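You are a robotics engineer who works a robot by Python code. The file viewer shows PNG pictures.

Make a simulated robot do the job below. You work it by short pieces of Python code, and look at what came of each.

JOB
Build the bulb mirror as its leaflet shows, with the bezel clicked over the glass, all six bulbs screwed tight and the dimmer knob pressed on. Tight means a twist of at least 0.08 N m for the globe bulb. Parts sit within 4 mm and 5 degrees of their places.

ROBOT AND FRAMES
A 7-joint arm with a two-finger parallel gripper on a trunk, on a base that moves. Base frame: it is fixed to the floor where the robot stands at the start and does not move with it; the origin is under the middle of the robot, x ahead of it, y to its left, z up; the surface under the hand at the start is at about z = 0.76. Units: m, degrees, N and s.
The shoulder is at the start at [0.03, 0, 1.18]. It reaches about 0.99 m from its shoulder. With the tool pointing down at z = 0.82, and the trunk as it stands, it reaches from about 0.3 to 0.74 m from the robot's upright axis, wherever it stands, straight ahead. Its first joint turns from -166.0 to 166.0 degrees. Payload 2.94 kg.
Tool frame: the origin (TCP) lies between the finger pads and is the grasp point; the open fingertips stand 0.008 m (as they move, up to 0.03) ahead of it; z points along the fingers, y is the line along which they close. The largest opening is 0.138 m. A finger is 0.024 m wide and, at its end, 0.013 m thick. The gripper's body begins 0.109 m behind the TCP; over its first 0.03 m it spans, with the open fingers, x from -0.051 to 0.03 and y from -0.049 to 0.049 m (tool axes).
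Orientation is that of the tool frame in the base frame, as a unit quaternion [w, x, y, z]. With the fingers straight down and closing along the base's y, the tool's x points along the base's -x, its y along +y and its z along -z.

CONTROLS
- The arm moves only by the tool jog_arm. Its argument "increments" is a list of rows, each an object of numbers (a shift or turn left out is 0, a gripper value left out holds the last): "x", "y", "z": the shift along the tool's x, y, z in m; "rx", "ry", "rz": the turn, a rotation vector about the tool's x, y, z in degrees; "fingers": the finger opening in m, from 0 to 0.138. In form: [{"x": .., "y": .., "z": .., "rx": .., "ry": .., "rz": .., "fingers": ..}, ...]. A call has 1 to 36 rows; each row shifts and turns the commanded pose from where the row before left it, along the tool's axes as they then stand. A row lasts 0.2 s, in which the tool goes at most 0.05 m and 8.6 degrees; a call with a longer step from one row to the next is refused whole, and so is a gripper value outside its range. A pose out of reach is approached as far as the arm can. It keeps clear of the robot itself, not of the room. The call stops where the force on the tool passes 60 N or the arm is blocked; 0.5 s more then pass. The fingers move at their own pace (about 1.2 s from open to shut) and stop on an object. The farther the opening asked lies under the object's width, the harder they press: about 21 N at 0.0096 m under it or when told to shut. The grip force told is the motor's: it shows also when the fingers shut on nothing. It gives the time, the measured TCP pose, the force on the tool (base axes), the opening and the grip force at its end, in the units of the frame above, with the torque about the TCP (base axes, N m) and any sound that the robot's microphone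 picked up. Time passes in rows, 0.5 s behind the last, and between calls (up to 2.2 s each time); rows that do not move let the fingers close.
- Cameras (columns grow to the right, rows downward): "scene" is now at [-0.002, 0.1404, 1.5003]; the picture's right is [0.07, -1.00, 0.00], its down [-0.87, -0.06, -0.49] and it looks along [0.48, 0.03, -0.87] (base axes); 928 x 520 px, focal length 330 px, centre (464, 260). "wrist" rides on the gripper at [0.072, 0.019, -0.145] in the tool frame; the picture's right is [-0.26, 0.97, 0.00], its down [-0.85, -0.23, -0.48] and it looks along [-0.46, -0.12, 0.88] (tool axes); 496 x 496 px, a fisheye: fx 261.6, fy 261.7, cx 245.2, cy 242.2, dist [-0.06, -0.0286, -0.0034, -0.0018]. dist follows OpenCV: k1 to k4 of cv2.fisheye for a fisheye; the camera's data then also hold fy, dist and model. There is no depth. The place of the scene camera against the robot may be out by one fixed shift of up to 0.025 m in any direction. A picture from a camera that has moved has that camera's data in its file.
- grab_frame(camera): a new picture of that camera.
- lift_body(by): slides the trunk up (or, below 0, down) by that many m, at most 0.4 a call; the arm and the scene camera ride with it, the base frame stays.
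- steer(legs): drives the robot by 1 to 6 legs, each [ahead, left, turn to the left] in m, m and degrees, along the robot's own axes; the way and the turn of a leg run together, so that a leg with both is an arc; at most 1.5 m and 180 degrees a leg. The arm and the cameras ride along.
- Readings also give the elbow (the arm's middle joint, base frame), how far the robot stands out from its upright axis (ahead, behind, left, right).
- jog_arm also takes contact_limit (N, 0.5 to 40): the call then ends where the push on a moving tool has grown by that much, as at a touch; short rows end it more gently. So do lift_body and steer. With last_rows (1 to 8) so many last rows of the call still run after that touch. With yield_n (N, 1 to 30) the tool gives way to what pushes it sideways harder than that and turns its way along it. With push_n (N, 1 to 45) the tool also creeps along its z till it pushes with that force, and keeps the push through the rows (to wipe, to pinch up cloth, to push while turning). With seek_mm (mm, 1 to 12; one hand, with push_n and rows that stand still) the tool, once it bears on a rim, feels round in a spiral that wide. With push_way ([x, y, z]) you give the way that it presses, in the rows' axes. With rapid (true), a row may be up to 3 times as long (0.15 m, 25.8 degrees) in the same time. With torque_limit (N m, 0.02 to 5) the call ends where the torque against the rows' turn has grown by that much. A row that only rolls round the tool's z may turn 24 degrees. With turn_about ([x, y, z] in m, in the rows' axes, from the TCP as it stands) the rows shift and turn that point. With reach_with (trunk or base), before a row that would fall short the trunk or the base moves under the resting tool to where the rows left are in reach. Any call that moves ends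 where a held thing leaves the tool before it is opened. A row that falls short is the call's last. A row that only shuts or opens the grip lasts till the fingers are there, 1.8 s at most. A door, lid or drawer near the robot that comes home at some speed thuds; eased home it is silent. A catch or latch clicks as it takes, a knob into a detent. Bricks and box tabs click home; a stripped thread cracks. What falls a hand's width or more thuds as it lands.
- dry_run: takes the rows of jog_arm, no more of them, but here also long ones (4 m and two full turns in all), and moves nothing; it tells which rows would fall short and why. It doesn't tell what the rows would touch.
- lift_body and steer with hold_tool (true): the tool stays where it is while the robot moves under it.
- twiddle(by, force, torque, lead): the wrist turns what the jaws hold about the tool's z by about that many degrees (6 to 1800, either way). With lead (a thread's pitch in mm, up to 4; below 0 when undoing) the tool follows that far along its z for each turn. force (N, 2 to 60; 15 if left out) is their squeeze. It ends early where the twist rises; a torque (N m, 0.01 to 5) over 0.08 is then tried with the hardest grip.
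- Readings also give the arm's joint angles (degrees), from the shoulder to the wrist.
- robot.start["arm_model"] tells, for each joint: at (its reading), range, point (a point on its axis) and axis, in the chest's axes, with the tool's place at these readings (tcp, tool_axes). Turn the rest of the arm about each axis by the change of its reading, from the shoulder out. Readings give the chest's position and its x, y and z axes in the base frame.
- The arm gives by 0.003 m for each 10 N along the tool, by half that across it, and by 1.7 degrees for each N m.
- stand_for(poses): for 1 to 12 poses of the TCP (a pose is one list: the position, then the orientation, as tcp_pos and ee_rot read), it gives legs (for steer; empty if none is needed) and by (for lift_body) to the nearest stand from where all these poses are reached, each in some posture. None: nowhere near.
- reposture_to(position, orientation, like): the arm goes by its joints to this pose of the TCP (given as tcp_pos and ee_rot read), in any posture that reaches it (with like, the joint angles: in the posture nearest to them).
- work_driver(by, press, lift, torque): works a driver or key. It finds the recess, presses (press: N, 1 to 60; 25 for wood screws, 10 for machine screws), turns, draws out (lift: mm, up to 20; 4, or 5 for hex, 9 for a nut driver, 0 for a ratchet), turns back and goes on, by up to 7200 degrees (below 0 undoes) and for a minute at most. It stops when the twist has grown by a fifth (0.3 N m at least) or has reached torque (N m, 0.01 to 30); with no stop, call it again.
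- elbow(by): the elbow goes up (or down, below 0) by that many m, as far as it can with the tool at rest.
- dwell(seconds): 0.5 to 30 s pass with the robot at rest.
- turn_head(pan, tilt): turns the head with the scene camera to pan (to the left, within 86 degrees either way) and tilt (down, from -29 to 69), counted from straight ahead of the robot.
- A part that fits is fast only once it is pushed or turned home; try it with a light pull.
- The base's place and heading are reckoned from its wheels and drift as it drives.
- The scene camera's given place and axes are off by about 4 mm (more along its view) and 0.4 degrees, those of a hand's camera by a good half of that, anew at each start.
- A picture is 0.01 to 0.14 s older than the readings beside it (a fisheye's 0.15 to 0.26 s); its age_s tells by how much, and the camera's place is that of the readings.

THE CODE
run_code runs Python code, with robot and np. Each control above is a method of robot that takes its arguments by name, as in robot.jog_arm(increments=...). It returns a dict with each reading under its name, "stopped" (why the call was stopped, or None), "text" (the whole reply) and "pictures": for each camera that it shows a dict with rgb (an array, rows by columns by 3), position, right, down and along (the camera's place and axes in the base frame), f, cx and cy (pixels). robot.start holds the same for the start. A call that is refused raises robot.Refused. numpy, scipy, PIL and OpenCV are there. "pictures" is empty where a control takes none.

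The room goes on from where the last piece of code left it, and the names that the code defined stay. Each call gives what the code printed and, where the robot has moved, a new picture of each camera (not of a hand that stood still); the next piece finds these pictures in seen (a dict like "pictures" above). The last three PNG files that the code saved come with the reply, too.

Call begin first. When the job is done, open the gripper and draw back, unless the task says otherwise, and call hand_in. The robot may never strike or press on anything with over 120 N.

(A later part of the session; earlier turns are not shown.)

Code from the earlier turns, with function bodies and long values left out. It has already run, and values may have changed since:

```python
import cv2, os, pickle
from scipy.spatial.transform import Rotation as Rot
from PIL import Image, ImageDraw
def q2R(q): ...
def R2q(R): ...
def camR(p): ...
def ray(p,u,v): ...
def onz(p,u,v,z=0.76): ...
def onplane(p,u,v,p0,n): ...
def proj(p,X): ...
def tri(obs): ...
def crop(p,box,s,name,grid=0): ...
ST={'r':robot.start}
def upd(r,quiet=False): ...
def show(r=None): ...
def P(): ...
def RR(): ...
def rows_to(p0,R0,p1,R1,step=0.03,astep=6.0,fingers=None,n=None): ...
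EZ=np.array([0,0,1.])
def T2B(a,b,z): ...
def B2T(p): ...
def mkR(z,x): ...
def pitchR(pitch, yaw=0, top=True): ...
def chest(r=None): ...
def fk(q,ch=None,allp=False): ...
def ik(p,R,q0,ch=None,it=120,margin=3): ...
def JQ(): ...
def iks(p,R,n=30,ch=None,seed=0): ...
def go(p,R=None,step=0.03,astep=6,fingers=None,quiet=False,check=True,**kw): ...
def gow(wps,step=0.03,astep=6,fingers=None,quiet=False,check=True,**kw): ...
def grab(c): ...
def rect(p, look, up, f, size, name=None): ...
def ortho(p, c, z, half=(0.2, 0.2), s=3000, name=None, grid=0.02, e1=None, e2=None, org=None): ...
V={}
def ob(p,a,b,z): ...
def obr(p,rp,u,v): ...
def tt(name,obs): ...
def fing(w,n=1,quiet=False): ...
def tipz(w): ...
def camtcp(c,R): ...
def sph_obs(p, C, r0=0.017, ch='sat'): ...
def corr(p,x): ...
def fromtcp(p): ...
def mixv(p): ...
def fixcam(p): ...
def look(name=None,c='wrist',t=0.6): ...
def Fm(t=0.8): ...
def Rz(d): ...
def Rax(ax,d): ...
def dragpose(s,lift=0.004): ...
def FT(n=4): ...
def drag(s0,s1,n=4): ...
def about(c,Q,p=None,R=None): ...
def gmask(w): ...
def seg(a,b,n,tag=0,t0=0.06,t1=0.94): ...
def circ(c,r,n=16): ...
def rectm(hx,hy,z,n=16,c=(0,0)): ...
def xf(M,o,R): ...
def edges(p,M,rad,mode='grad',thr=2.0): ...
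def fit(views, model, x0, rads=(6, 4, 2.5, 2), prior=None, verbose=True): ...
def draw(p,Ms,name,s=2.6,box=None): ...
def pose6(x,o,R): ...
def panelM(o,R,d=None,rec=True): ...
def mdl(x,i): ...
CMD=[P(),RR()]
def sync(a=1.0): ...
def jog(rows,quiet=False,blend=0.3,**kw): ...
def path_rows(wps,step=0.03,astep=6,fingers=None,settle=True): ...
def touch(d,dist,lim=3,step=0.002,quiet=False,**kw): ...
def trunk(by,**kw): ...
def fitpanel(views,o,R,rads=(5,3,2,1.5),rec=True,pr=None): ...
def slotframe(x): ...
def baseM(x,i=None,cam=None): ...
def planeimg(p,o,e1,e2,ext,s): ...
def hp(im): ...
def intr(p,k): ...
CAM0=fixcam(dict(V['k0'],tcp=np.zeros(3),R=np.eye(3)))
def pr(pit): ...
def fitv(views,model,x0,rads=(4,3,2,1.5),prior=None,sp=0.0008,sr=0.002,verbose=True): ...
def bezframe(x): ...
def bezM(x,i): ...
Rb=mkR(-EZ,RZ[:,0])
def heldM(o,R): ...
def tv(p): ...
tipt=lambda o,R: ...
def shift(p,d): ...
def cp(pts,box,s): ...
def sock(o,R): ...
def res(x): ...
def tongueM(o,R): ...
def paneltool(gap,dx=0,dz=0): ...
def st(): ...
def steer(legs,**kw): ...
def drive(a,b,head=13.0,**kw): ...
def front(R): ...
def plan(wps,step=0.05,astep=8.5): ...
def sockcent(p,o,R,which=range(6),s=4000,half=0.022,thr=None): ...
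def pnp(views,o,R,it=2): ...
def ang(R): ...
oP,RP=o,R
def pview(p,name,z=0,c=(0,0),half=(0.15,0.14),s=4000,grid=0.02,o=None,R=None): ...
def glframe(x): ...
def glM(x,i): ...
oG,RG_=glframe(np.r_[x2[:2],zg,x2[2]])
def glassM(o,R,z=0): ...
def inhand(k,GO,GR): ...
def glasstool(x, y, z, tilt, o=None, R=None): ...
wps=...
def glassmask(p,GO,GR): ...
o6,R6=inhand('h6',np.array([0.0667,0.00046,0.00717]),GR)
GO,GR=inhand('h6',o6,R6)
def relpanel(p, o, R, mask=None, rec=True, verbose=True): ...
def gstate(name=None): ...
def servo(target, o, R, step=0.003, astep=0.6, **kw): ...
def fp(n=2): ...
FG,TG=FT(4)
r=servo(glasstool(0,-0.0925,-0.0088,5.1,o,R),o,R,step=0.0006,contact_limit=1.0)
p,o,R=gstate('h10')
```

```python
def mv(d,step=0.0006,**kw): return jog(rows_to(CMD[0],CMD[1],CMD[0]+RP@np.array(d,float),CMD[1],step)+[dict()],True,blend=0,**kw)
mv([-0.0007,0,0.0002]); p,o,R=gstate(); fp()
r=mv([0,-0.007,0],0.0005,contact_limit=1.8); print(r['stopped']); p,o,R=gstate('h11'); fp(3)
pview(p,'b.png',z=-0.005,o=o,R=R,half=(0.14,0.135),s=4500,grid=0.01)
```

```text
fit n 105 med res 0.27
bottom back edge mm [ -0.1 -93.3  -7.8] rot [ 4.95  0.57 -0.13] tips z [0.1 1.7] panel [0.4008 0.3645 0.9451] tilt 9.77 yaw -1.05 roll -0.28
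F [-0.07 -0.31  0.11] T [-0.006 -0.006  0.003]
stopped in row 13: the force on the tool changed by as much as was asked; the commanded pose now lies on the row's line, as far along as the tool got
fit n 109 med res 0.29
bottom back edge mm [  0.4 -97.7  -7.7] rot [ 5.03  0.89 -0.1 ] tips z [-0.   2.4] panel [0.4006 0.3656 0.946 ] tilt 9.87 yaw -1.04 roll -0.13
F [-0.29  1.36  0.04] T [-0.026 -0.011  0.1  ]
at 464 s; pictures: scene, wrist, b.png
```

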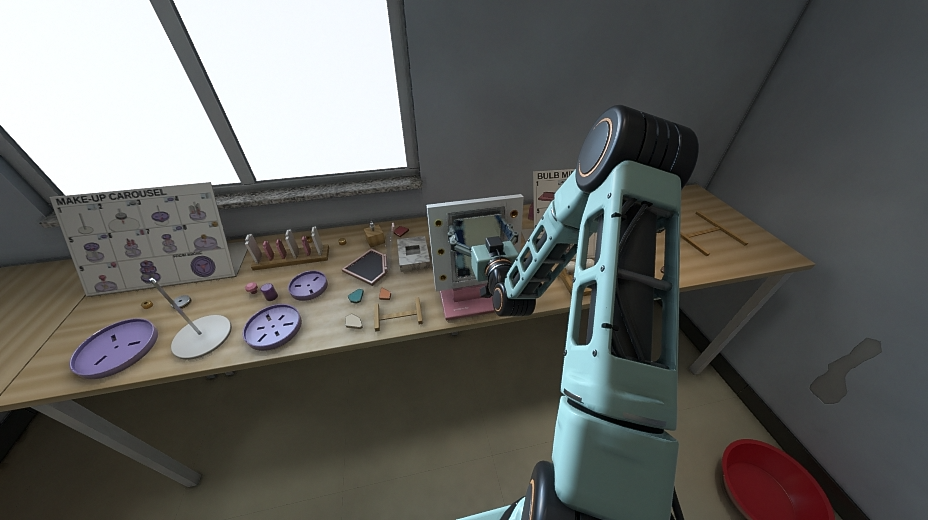

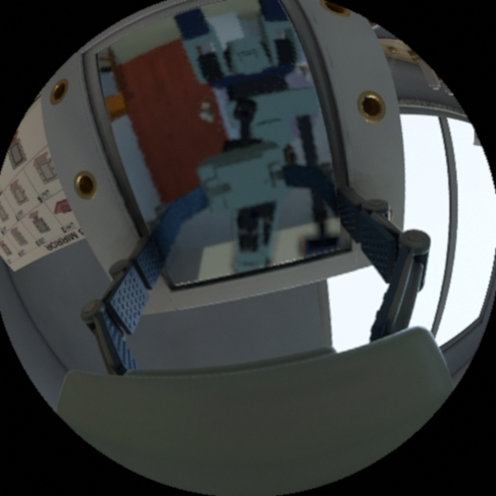

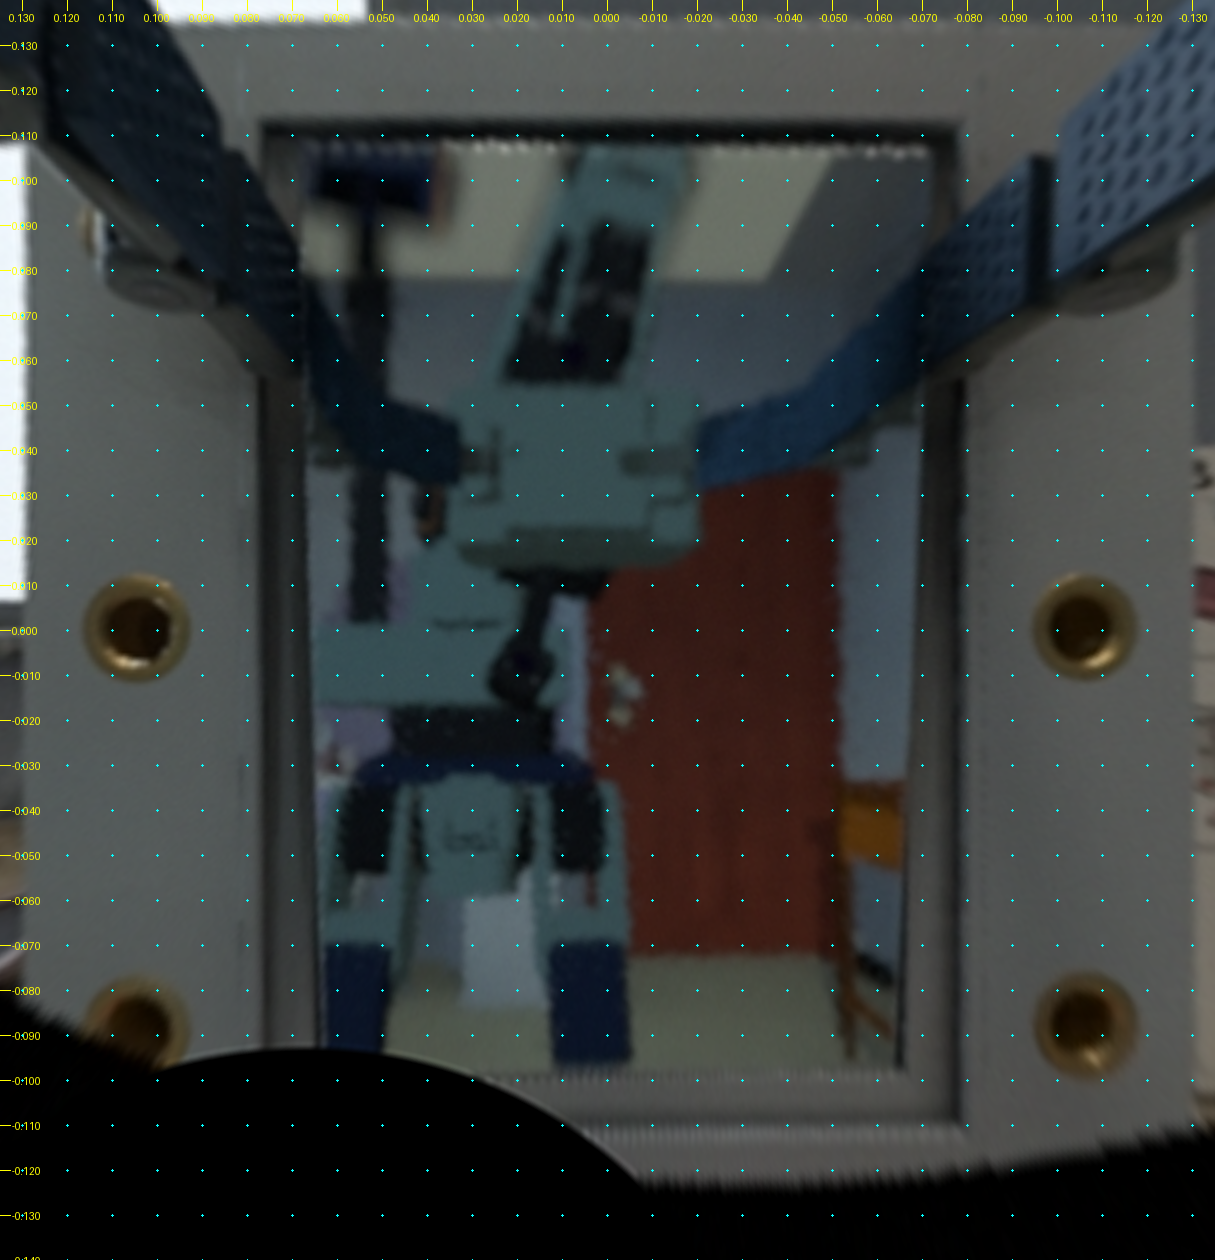

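```python
cr=o+R@[0.063,-0.097,-0.008]
p1,R1=about(cr,Rax(RP[:,1],-0.55),CMD[0],CMD[1]); jog(rows_to(CMD[0],CMD[1],p1,R1,n=3)+[dict()],True,blend=0)
p,o,R=gstate(); fp(3)
jog([dict(fingers=0.118),dict(),dict(fingers=0.122),dict(),dict(fingers=0.1255),dict(),dict(),dict(fingers=0.129),dict(),dict(),dict(),dict(),dict()])
p=look('h12'); fp(2)
pview(p,'b.png',z=-0.005,o=o,R=R,half=(0.14,0.135),s=4500,grid=0.01)
```

```text
fit n 115 med res 0.29
bottom back edge mm [ -0.8 -97.5  -8.6] rot [ 4.81 -0.51 -0.12] tips z [ 0.2 -0.8] panel [0.4001 0.3647 0.9449] tilt 9.56 yaw -0.46 roll -0.24
F [-0.21  1.03  0.42] T [-0.046 -0.011  0.078]
t 469.4 pos [0.3041, 0.445, 1.0107] q [0.671, -0.08, 0.734, 0.07] F [0.6, 0.3, 0.4] T [0.01, -0.01, 0.0] w 0.1289 gf 0.1 J [28.9, 52.9, 19.5, 120.5, -15.2, -72.5, -13.1]  
    mean force: [-0.12, 0.09, -0.06] | joints allow a turn about the tool's z of: [280.0, -270.0]
F [0.04 1.7  0.38] T [-0.008  0.037 -0.005]
at 471 s; pictures: scene, wrist, b.png
```

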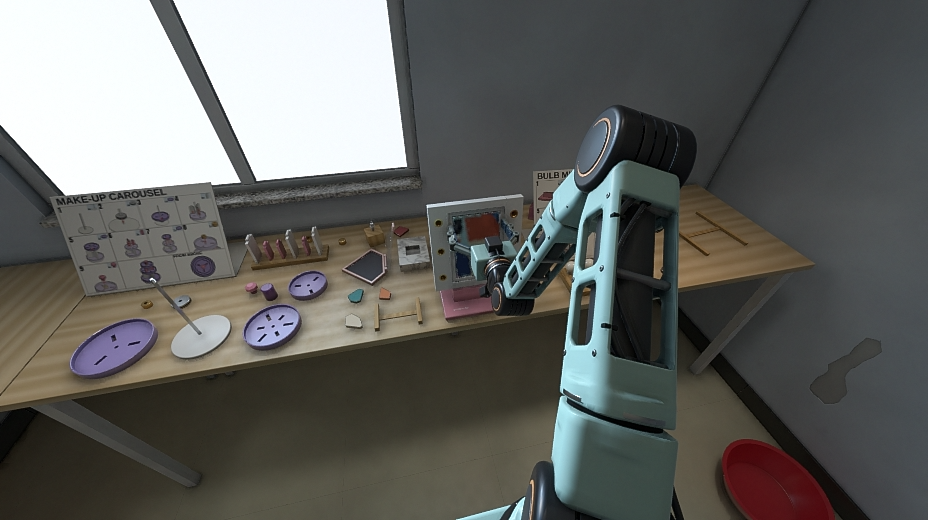

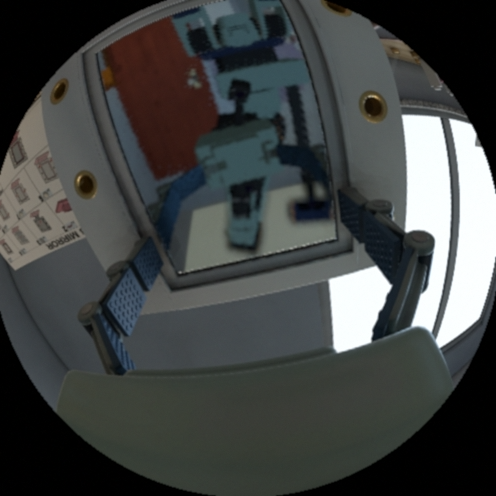

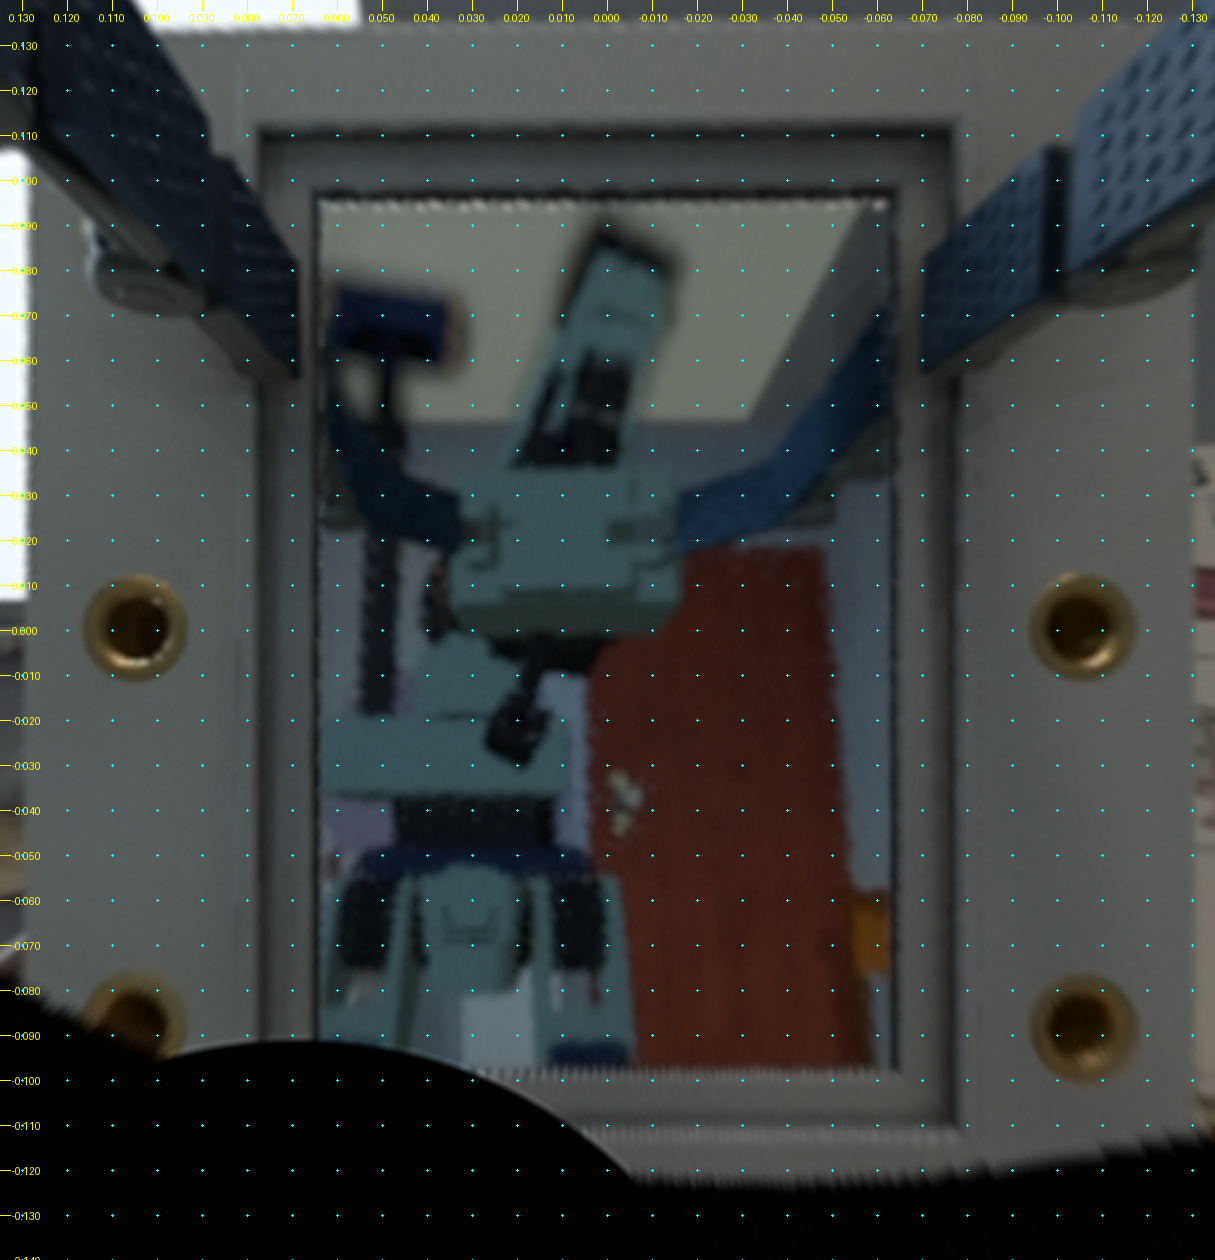

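```python
print('camera foot in panel frame',(p['position']-o)@R)
go(CMD[0]+RP[:,2]*0.03,None,step=0.006,fingers=0.138,quiet=True)
go(oP+RP@[0,0.02,0.06],front(RP),step=0.01); p=look('m3'); o,R=relpanel(p,oP,RP); print(B2T(o),ang(R),'camera foot',(p['position']-o)@R)
pview(p,'b.png',z=-0.005,o=o,R=R,half=(0.14,0.135),s=4500,grid=0.01)
```

```text
camera foot in panel frame [-0.0206 -0.0177  0.1537]
t 473.8 pos [0.2543, 0.436, 0.9759] q [0.638, -0.077, 0.763, 0.067] F [0.7, 0.1, 0.5] T [-0.03, -0.02, -0.01] w 0.1375 gf 0.0 J [29.6, 53.4, 18.0, 128.2, -14.9, -76.0, -13.9]  
    joints allow a turn about the tool's z of: [280.0, -270.0]
   T [0.3459 0.3676 0.9759] err mm [ 0.2  0.7 -0.1] [ 0.27 -0.09 -0.27]
fit n 203 med res 0.34
[0.4015 0.3651 0.9461] tilt 9.97 yaw -0.73 roll -0.12 camera foot [-0.0229 -0.0504  0.2051]
at 474 s; pictures: scene, wrist, b.png
```

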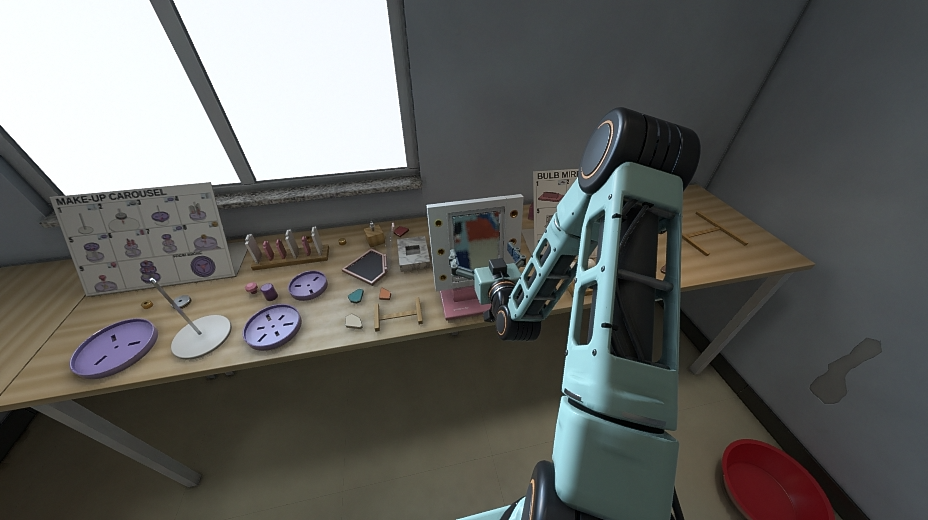

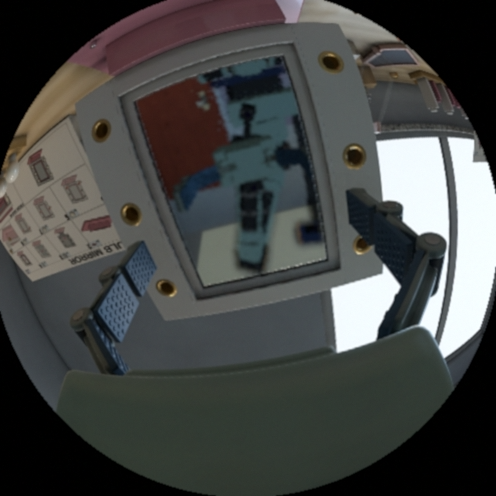

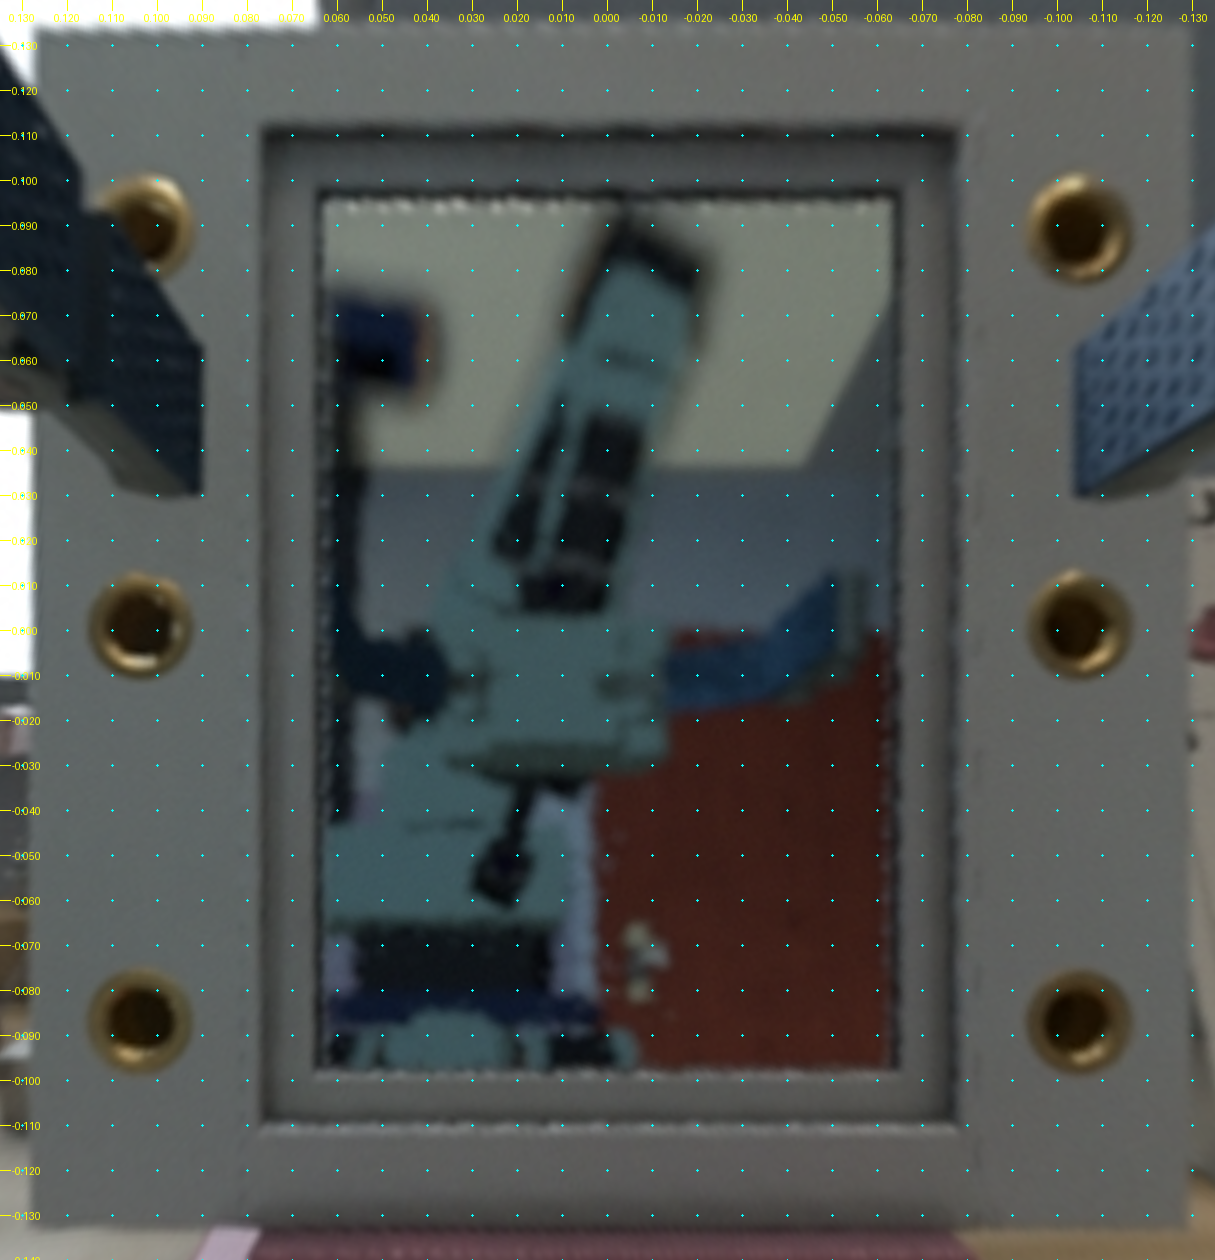

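```python
oP,RP=(oP+o)/2,Rot.from_matrix([RP,R]).mean().as_matrix()
wps=[(T2B(0.28,0.42,0.99),pitchR(35,0,False)),(T2B(0.20,0.45,1.05),pitchR(75,0,False)),(T2B(0.12,0.45,1.17),pitchR(90,0,False))]
plan(wps); gow(wps)
drive(-0.04,0.06,12.2); upd(robot.turn_head(pan=15,tilt=52),True); print(B2T(P()))
```

```text
[ 25.  29.  23. 139.   2. -41. -14.] 0.0 elbow [-0.06  0.37  1.47] wrist [0.06 0.42 1.15]
[-15.  11. -15. 121.   5.  33.  -4.] 0.0002 elbow [-0.15  0.46  1.52] wrist [0.13 0.45 1.31]
[-17.  -0. -16. 111.  -0.  69.   1.] 0.0001 elbow [-0.22  0.45  1.53] wrist [0.12 0.45 1.44]
every row is in reach
t 478.6 pos [0.0148, 0.4642, 1.1694] q [-0.001, -0.112, 0.994, 0.001] F [1.3, 0.3, -0.5] T [0.03, 0.0, -0.02] w 0.1375 gf 0.0 J [-21.4, -0.2, -20.5, 110.9, 0.0, 69.2, 0.4]  
    mean force: [-0.44, -0.25, 0.63] | joints allow a turn about the tool's z of: [170.0, -170.0]
   T [0.1188 0.449  1.1694] err mm [-0.9 -1.3 -0.6] [ 0.1   0.13 -0.14]
t 482.6 pos [0.3448, 0.1389, 1.1697] q [0.0, -0.112, 0.994, 0.001] F [0.1, 0.6, -0.9] T [0.0, 0.03, -0.02] w 0.1375 gf 0.2 J [-21.4, -0.1, -20.5, 110.9, 0.0, 69.1, 0.4]  
[-0.047, 0.0497, 12.1] [-0.0346  0.059   0.    ]
[0.3674 0.0573 1.1697]
at 485 s; pictures: scene, wrist
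```

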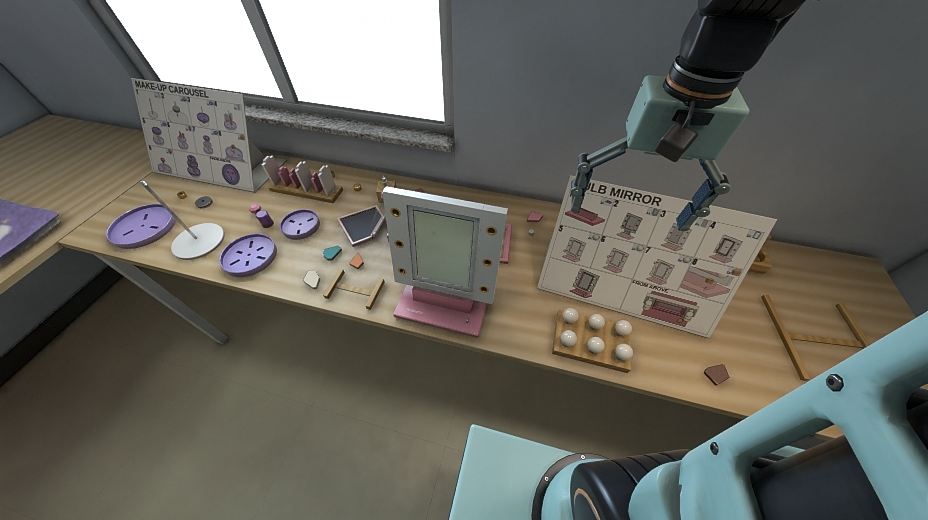

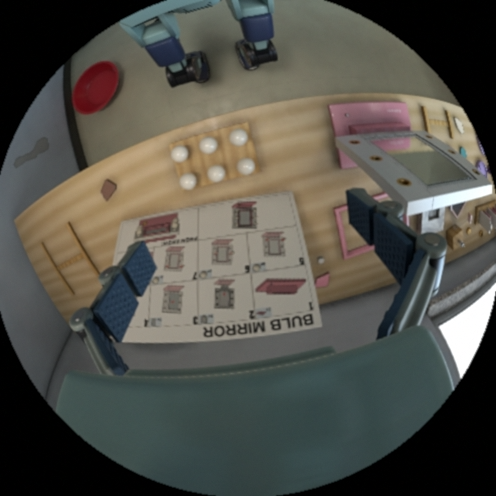

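```python
def clear(q,ch=None):
    p,R,pts,_=fk(q,ch,True); out={}
    def dbox(X):
        L=(X-oP)@RP-[0,0,-0.01]; return np.linalg.norm(np.maximum(np.abs(L)-[0.126,0.131,0.01],0),axis=-1).min()
    t=np.linspace(0,1,15)[:,None]
    out['upper']=dbox(pts[1]+t*(pts[3]-pts[1]))-0.065; out['fore']=dbox(pts[3]+t*(pts[5]-pts[3]))-0.05; out['wrist']=dbox(pts[5]+t*(p-R[:,2]*0.11-pts[5]))-0.06
    out['cam']=dbox((p+R@[0.072,0.019,-0.155])[None])-0.03
    return {k:round(float(v),3) for k,v in out.items()}
def plan(wps,step=0.05,astep=8.5):
    q=JQ();p,R=CMD
    for w in wps:
        R1=R if w[1] is None else w[1]; n=len(rows_to(p,R,w[0],R1,step,astep)); rv=Rot.from_matrix(R.T@R1).as_rotvec(); worst=0; cl=None
        for k in range(1,n+1):
            q,e=ik(p+(w[0]-p)*k/n,R@Rot.from_rotvec(rv*k/n).as_matrix(),q); worst=max(worst,e); c=clear(q); cl=c if cl is None else {a:min(cl[a],c[a]) for a in c}
        pts=fk(q,allp=True)[2]; print(q.round(0),round(worst,4),'elb',B2T(pts[3]).round(2),'wr',B2T(pts[5]).round(2),cl); p,R=w[0],R1
    print(robot.dry_run(increments=path_rows(wps,0.1,20))['text'])
go(T2B(0.55,0.17,1.13),Rb,fingers=0.042)
r=upd(robot.elbow(by=-0.05)); print(B2T(r['elbow'])); upd(robot.dwell(seconds=0.6),True); sync()
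wps=[(T2B(0.62,0.24,1.06),Rb),(T2B(0.62,0.243,0.85),Rb),(T2B(0.62,0.243,0.79),Rb)]
plan(wps)
```

```text
t 487.0 pos [0.4969, 0.2896, 1.131] q [0.001, -0.154, 0.988, 0.0] F [-0.7, 0.0, 0.3] T [0.0, -0.03, 0.03] w 0.0415 gf 0.0 J [-21.5, 32.8, -14.6, 73.0, 8.0, 75.1, 1.6]  
    mean force: [0.77, 0.45, -0.67] | joints allow a turn about the tool's z of: [190.0, -190.0]
   T [0.5493 0.1704 1.131 ] err mm [-0.8  0.2  1. ] [ 0.02 -0.11 -0.42]
t 488.6 pos [0.4975, 0.2909, 1.1302] q [0.002, -0.155, 0.988, 0.0] F [0.4, 0.0, -0.3] T [-0.03, -0.04, -0.02] w 0.0415 gf 0.0 J [-47.8, 47.2, -66.1, 73.2, 42.4, 84.7, -19.2]  
[0.2038 0.2364 1.4049]
[-39.  62. -59.  51.  49.  87.  -8.] 0.0001 elb [0.27 0.23 1.33] wr [0.62 0.24 1.33] {'upper': 0.231, 'fore': 0.205, 'wrist': 0.138, 'cam': 0.148}
[-40.  77. -52.  58.  56.  68. -13.] 0.0001 elb [0.29 0.26 1.24] wr [0.62 0.24 1.12] {'upper': 0.146, 'fore': 0.056, 'wrist': 0.118, 'cam': 0.076}
[-38.  82. -50.  54.  58.  64. -12.] 0.0001 elb [0.3  0.25 1.2 ] wr [0.62 0.24 1.06] {'upper': 0.112, 'fore': 0.012, 'wrist': 0.118, 'cam': 0.089}
every row is in reach
at 489 s; pictures: scene, wrist
```

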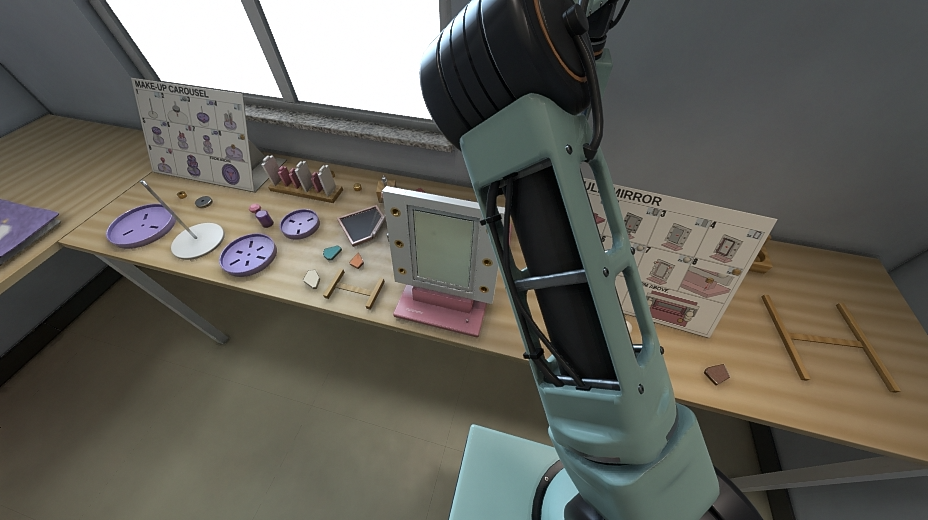

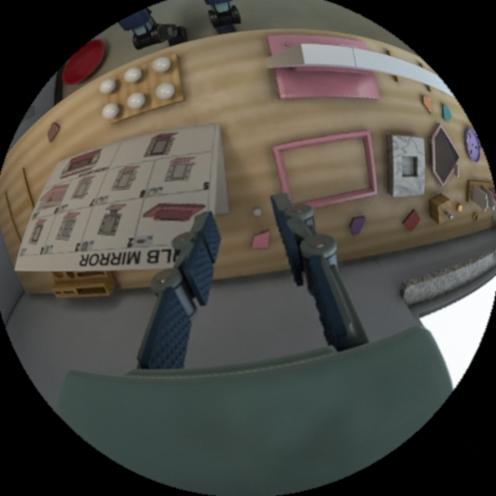

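```python
def repost(p,R,q0):
    q,e=ik(p,R,q0); print('like',q.round(0),e)
    r=upd(robot.reposture_to(position=[float(v) for v in p],orientation=R2q(R),like=q.tolist())); upd(robot.dwell(seconds=0.6),True); sync(); print('elbow',B2T(ST['r']['elbow'])); return r
repost(T2B(0.55,0.17,1.16),Rb,[5,35,35,73,-20,78,20])
plan(wps)
```

```text
like [  8.  35.  34.  69. -19.  81.  18.] 0.00018181962782529046
t 492.6 pos [0.4982, 0.2894, 1.1599] q [-0.002, -0.156, 0.988, -0.002] F [-0.2, 0.4, 0.2] T [0.01, 0.03, 0.0] w 0.0415 gf 0.0 J [6.0, 34.6, 30.9, 68.7, -17.3, 81.4, 17.3]  
elbow [0.2222 0.0462 1.4571]
[ -5.  54.  28.  50. -23.  80.  21.] 0.0001 elb [0.3  0.1  1.36] wr [0.62 0.24 1.33] {'upper': 0.275, 'fore': 0.232, 'wrist': 0.143, 'cam': 0.148}
[ -6.  69.  24.  57. -27.  59.  24.] 0.0001 elb [0.34 0.1  1.28] wr [0.62 0.24 1.12] {'upper': 0.193, 'fore': 0.088, 'wrist': 0.118, 'cam': 0.076}
[ -7.  75.  23.  54. -28.  55.  24.] 0.0001 elb [0.34 0.11 1.24] wr [0.62 0.24 1.06] {'upper': 0.156, 'fore': 0.053, 'wrist': 0.118, 'cam': 0.089}
every row is in reach
at 493 s; pictures: scene, wrist
```

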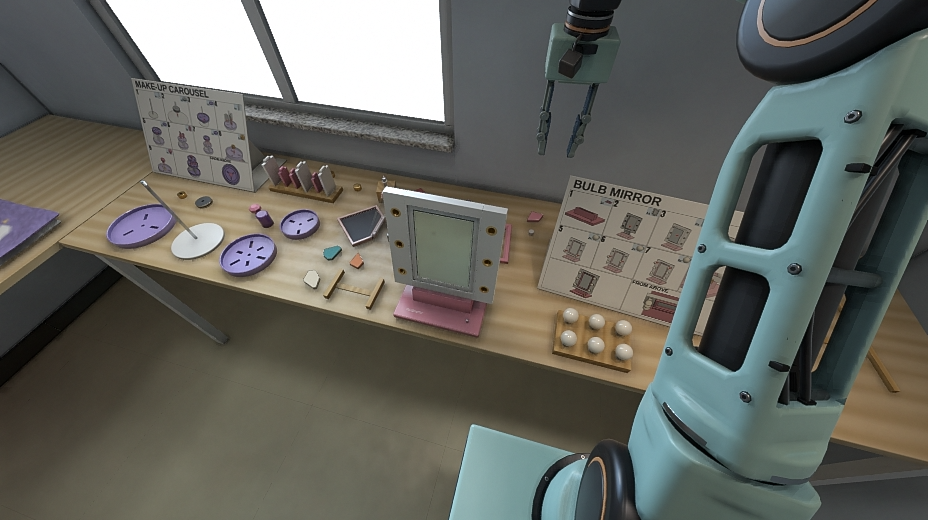

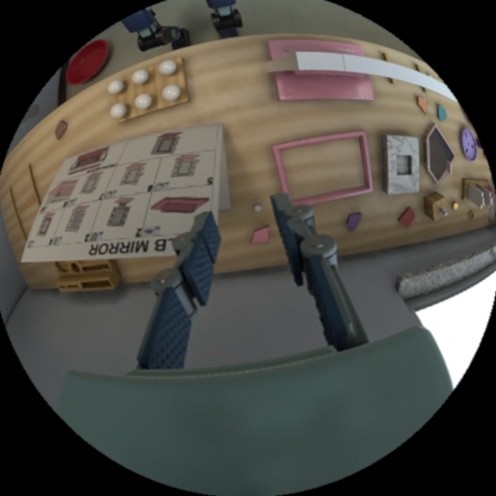

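```python
gow(wps[:1]+[(T2B(0.62,0.243,0.95),Rb)],step=0.02); print(clear(JQ()))
go(T2B(0.62,0.243,0.85),Rb,step=0.015); print(clear(JQ()))
p=look('y1')
BZ=np.array([0.0748,0.1078,0.0095,0.0585,0.0918,0.001])
def bezelM(o,R,d=None,mode='grad'):
    ox,oy,oz,ix,iy,iz=BZ if d is None else d
    return [(xf(np.vstack([rectm(ox,oy,oz,20),rectm(ix,iy,iz,18)]),o,R),mode)]
xz=np.array([0.6123,0.3423,0.018])
xz=fit([p],lambda x,i:bezelM(*bezframe(x),mode='chroma'),xz,(8,6,4,2,1.5)); print(xz,np.degrees(xz[2]*5))
oZ,RZ=bezframe(xz); draw(p,bezelM(oZ,RZ),'a.png')
```

```text
t 496.4 pos [0.5496, 0.3764, 0.9515] q [0.0, -0.161, 0.987, 0.003] F [0.1, 0.0, -0.3] T [-0.03, -0.03, 0.0] w 0.0415 gf 0.1 J [-4.8, 60.0, 26.9, 57.4, -24.8, 67.4, 22.8]  
    mean force: [-0.26, -0.21, -0.47] | joints allow a turn about the tool's z of: [170.0, -210.0]
   T [0.6202 0.2431 0.9515] err mm [0.2 0.2 1.5] [0.34 0.05 0.39]
{'upper': 0.245, 'fore': 0.157, 'wrist': 0.118, 'cam': 0.08}
t 498.5 pos [0.5504, 0.3783, 0.8511] q [0.0, -0.161, 0.987, 0.003] F [-0.2, -0.1, 1.6] T [0.0, 0.0, 0.0] w 0.0415 gf 0.1 J [-6.2, 68.5, 24.0, 57.3, -25.9, 58.7, 23.4]  
    mean force: [-0.05, 0.14, -0.29] | joints allow a turn about the tool's z of: [170.0, -210.0]
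   T [0.6214 0.2448 0.8511] err mm [1.  2.1 1.1] [0.34 0.05 0.39]
{'upper': 0.194, 'fore': 0.089, 'wrist': 0.118, 'cam': 0.084}
fit n 139 med res 0.33
[0.6134 0.3372 0.0165] 4.7319712056154595
at 499 s; pictures: scene, wrist, a.png
```

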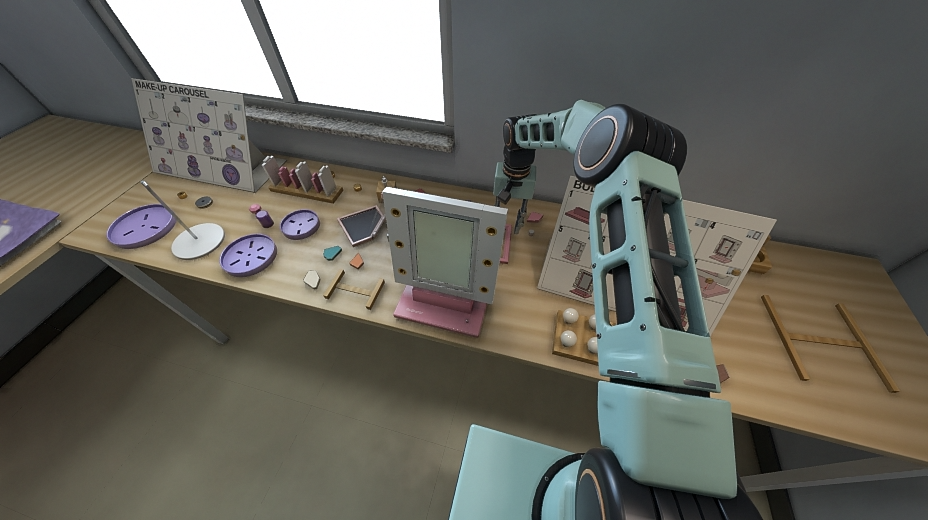

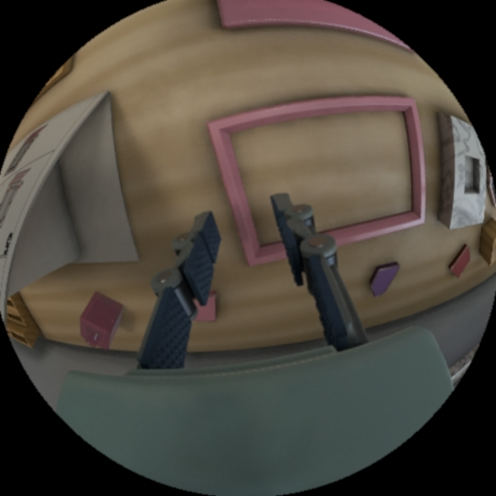

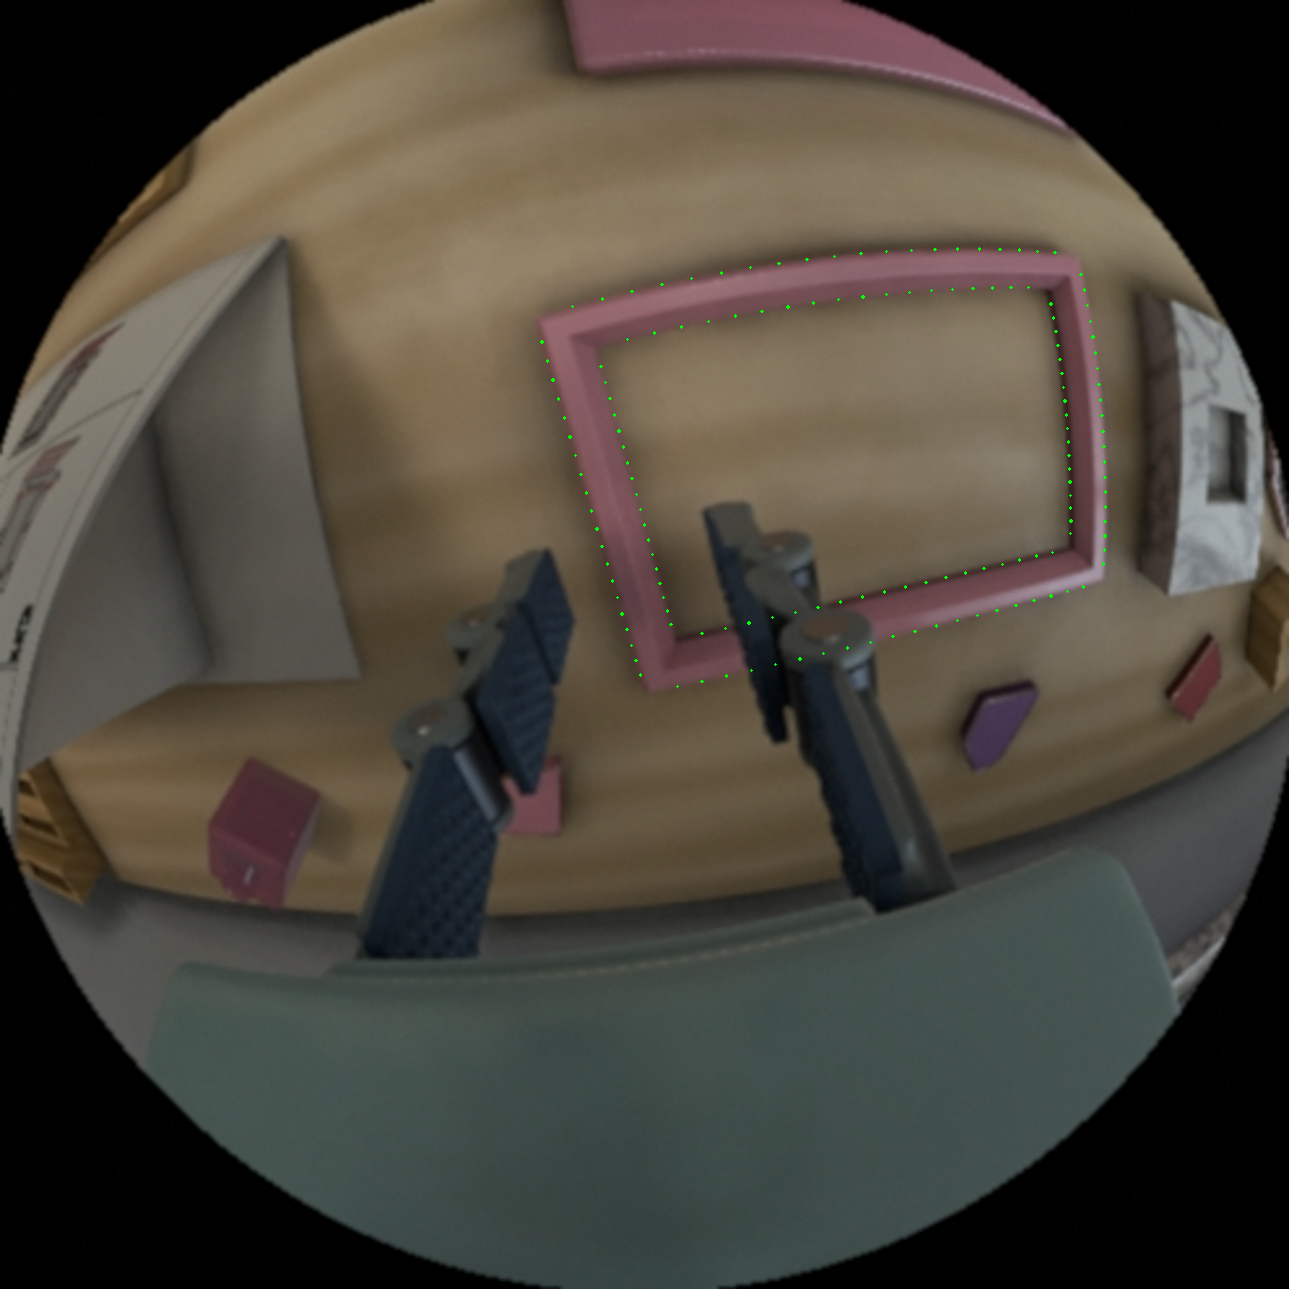

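```python
bar=oZ+RZ[:,1]*0.0998; Rb=mkR(-EZ,RZ[:,0])
fing(0.030,1,True); F0,T0=FT(3)
go(bar+EZ*(tipz(0.03)+0.018),Rb,step=0.006,quiet=True); p=look('y2')
xz=fit([p],lambda x,i:bezelM(*bezframe(x),mode='chroma'),xz,(3,2,1.5)); oZ,RZ=bezframe(xz); bar=oZ+RZ[:,1]*0.0998; Rb=mkR(-EZ,RZ[:,0]); print(xz,RR().T@(bar-P()))
servo((bar+EZ*(tipz(0.03)+0.004),Rb),None,None,step=0.003,contact_limit=2); print(ST['r']['stopped'])
fing(0.022,1,True)
touch(-EZ,0.008,2.0,0.0007); print('table',P()[2]-tipz(0.022),clear(JQ()))
jog([dict(fingers=0.018),dict(),dict(fingers=0.012),dict(),dict(fingers=0.0),dict(),dict()]); F,T=FT(2); print(B2T(F-F0),B2T(T-T0))
ZO=RR().T@(oZ-P()); ZR=RR().T@RZ; look('y3')
go(CMD[0]+EZ*0.012,None,step=0.002); F,T=FT(3); print(B2T(F-F0),B2T(T-T0)); p=look('y4')
def inhandZ(k,ZO,ZR,rads=(3,2,1.5)):
    x=fit([tv(V[k])],lambda x,i:bezelM(*pose6(x,ZO,ZR),mode='chroma'),np.zeros(6),rads,prior=lambda x:np.r_[x[:3]/0.003,x[3:]*5/0.03]*0.3); o,R=pose6(x,ZO,ZR)
    print(k,o*1000,np.degrees(x[3:]*5),'top bar back',(o+R@[0,0.0998,0])*1000); return o,R
inhandZ('y3',ZO,ZR); o,R=inhandZ('y4',ZO,ZR,(6,4,2,1.5)); draw(tv(p),bezelM(o,R),'a.png')
```

```text
fit n 127 med res 0.32
[0.6135 0.3368 0.0155] [ 0.001  -0.0017  0.0487]
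None
touch stopped in row 9: the force on the tool changed by as much a T [0.6203 0.2359 0.7895] F [-0.012  -0.0075  0.2   ] w 0.0217 
table 0.7606123951921968 {'upper': 0.16, 'fore': 0.059, 'wrist': 0.12, 'cam': 0.097}
t 511.0 pos [0.5513, 0.3694, 0.7894] q [-0.001, -0.151, 0.989, 0.002] F [-0.5, 0.4, 0.8] T [0.05, 0.0, 0.05] w 0.016 gf 20.7 J [-5.7, 75.4, 24.4, 54.6, -28.9, 54.9, 24.5]  
    mean force: [-0.14, 0.0, 0.12] | joints allow a turn about the tool's z of: [170.0, -210.0]
[-0.1258  0.3592 -0.025 ] [0.014  0.0087 0.0283]
t 514.3 pos [0.5515, 0.3696, 0.8009] q [0.0, -0.151, 0.989, 0.002] F [-0.3, 0.1, -1.6] T [-0.06, 0.02, 0.01] w 0.016 gf 20.7 J [-5.6, 74.0, 24.4, 55.4, -28.6, 55.5, 24.6]  
    joints allow a turn about the tool's z of: [170.0, -210.0]
   T [0.6205 0.2361 0.8009] err mm [ 0.2  0.2 -0.6] 
[ 0.5084  0.0981 -0.7533] [-0.07    0.023  -0.0233]
fit n 117 med res 0.33
y3 [ 0.5979 99.8637 27.9979] [0.8777 0.1333 0.0307] top bar back [ 0.4915  0.0828 26.0447]
fit n 99 med res 0.36
y4 [  0.5974 100.4427  25.3823] [2.7971 2.7543 0.3381] top bar back [ 0.8913  0.7839 20.0836]
at 516 s; pictures: scene, wrist, a.png
```

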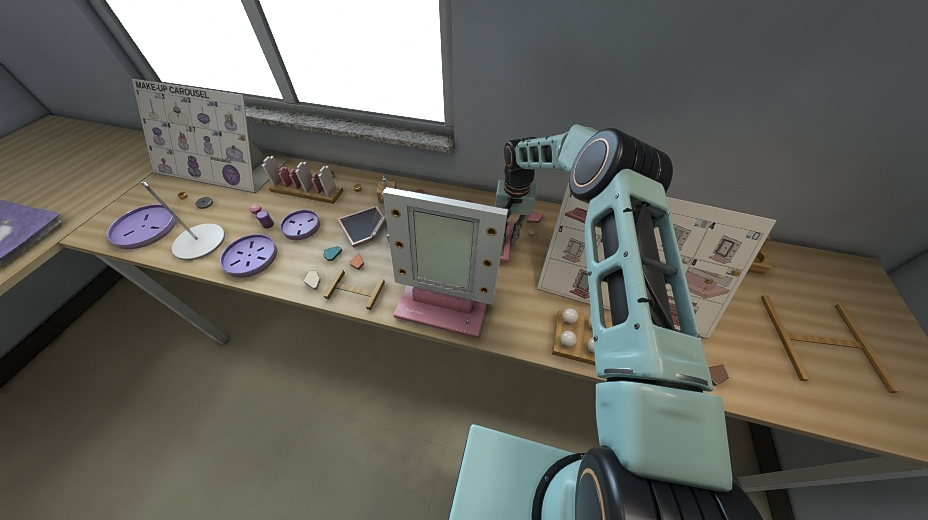

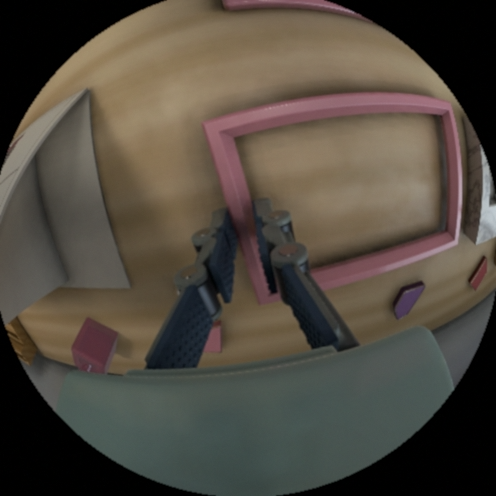

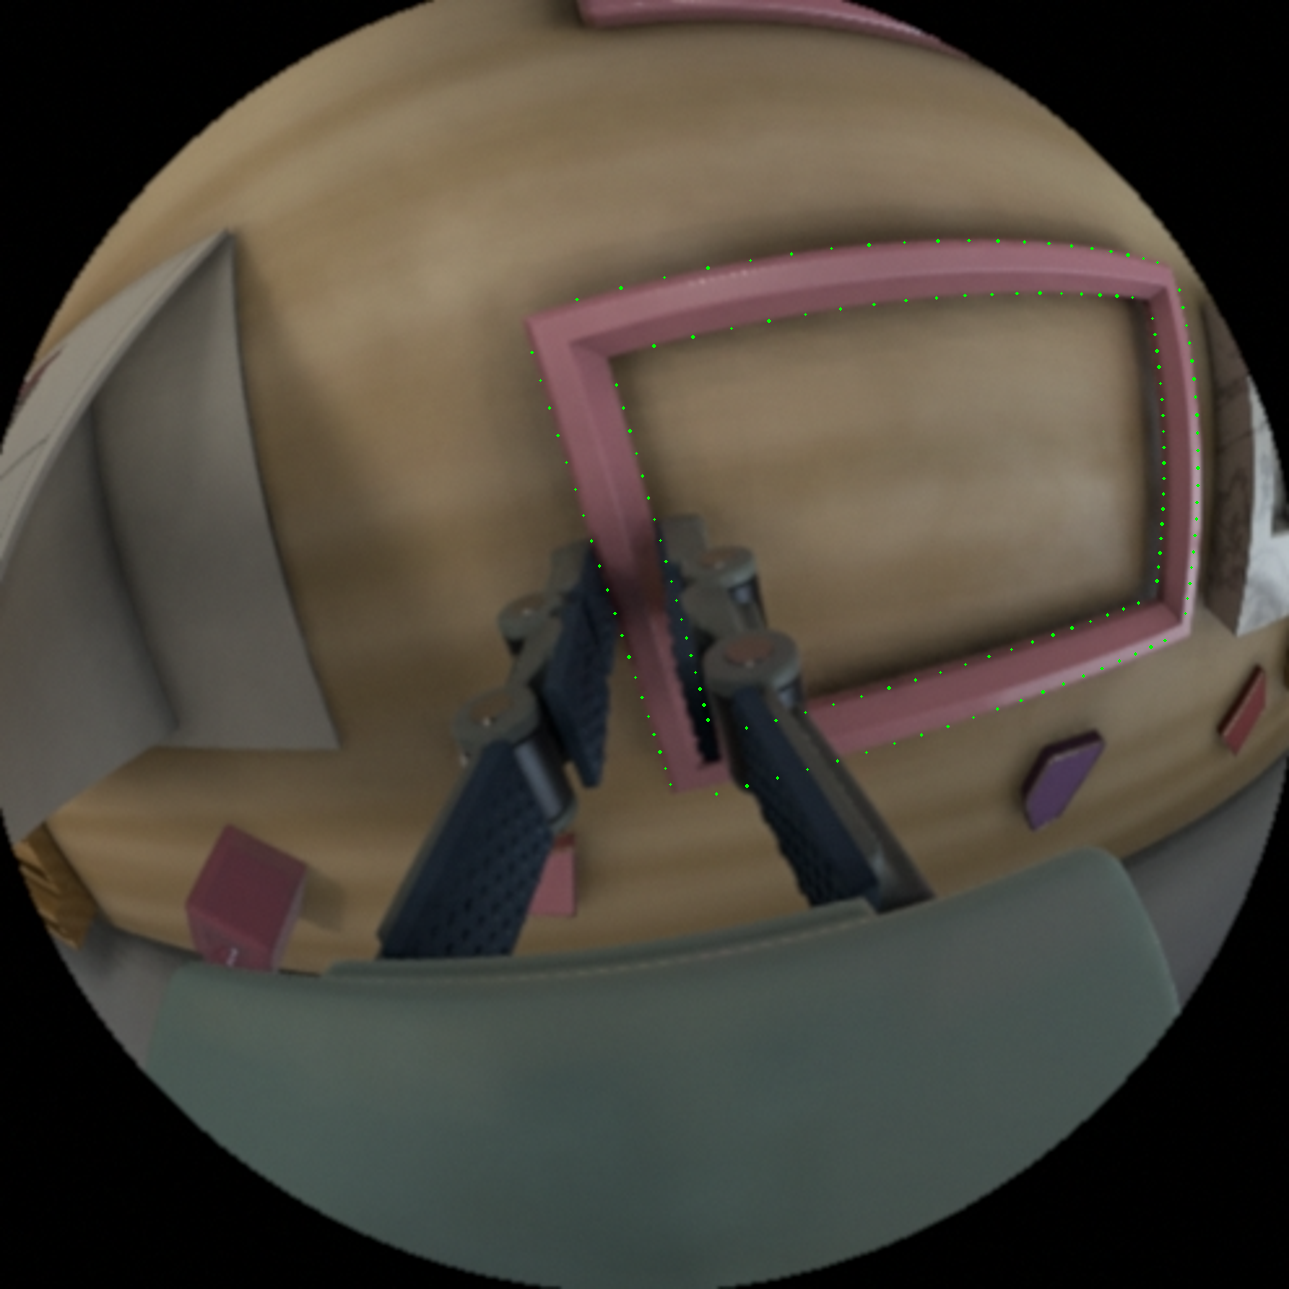

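```python
def pinkmap(p):
    im=p['rgb'].astype(np.float32); return ((im[...,0]-im[...,1])/(im.sum(2)/3+8)+(im[...,2]-im[...,1])/(im.sum(2)/3+8))
a=V['y3']['rgb'].copy(); b=V['y4']['rgb']
im=np.stack([np.clip(pinkmap(V['y3'])*500,0,255),np.clip(pinkmap(V['y4'])*500,0,255),np.clip(pinkmap(V['y4'])*500,0,255)],2).astype(np.uint8)
Image.fromarray(im).crop((180,70,480,330)).resize((1200,1040),Image.BICUBIC).save('a.png')
sh=Image.new('RGB',(1400,1000))
for i,k in enumerate(('y3','y4')):
    sh.paste(ortho(tv(V[k]),(0,0),0.005,(0.125,0.0875),4000,None,0.01,ZR[:,1],-ZR[:,0],ZO),(i*700,0))
sh.save('b.png')
```

```text
at 516 s; pictures: a.png, b.png
```

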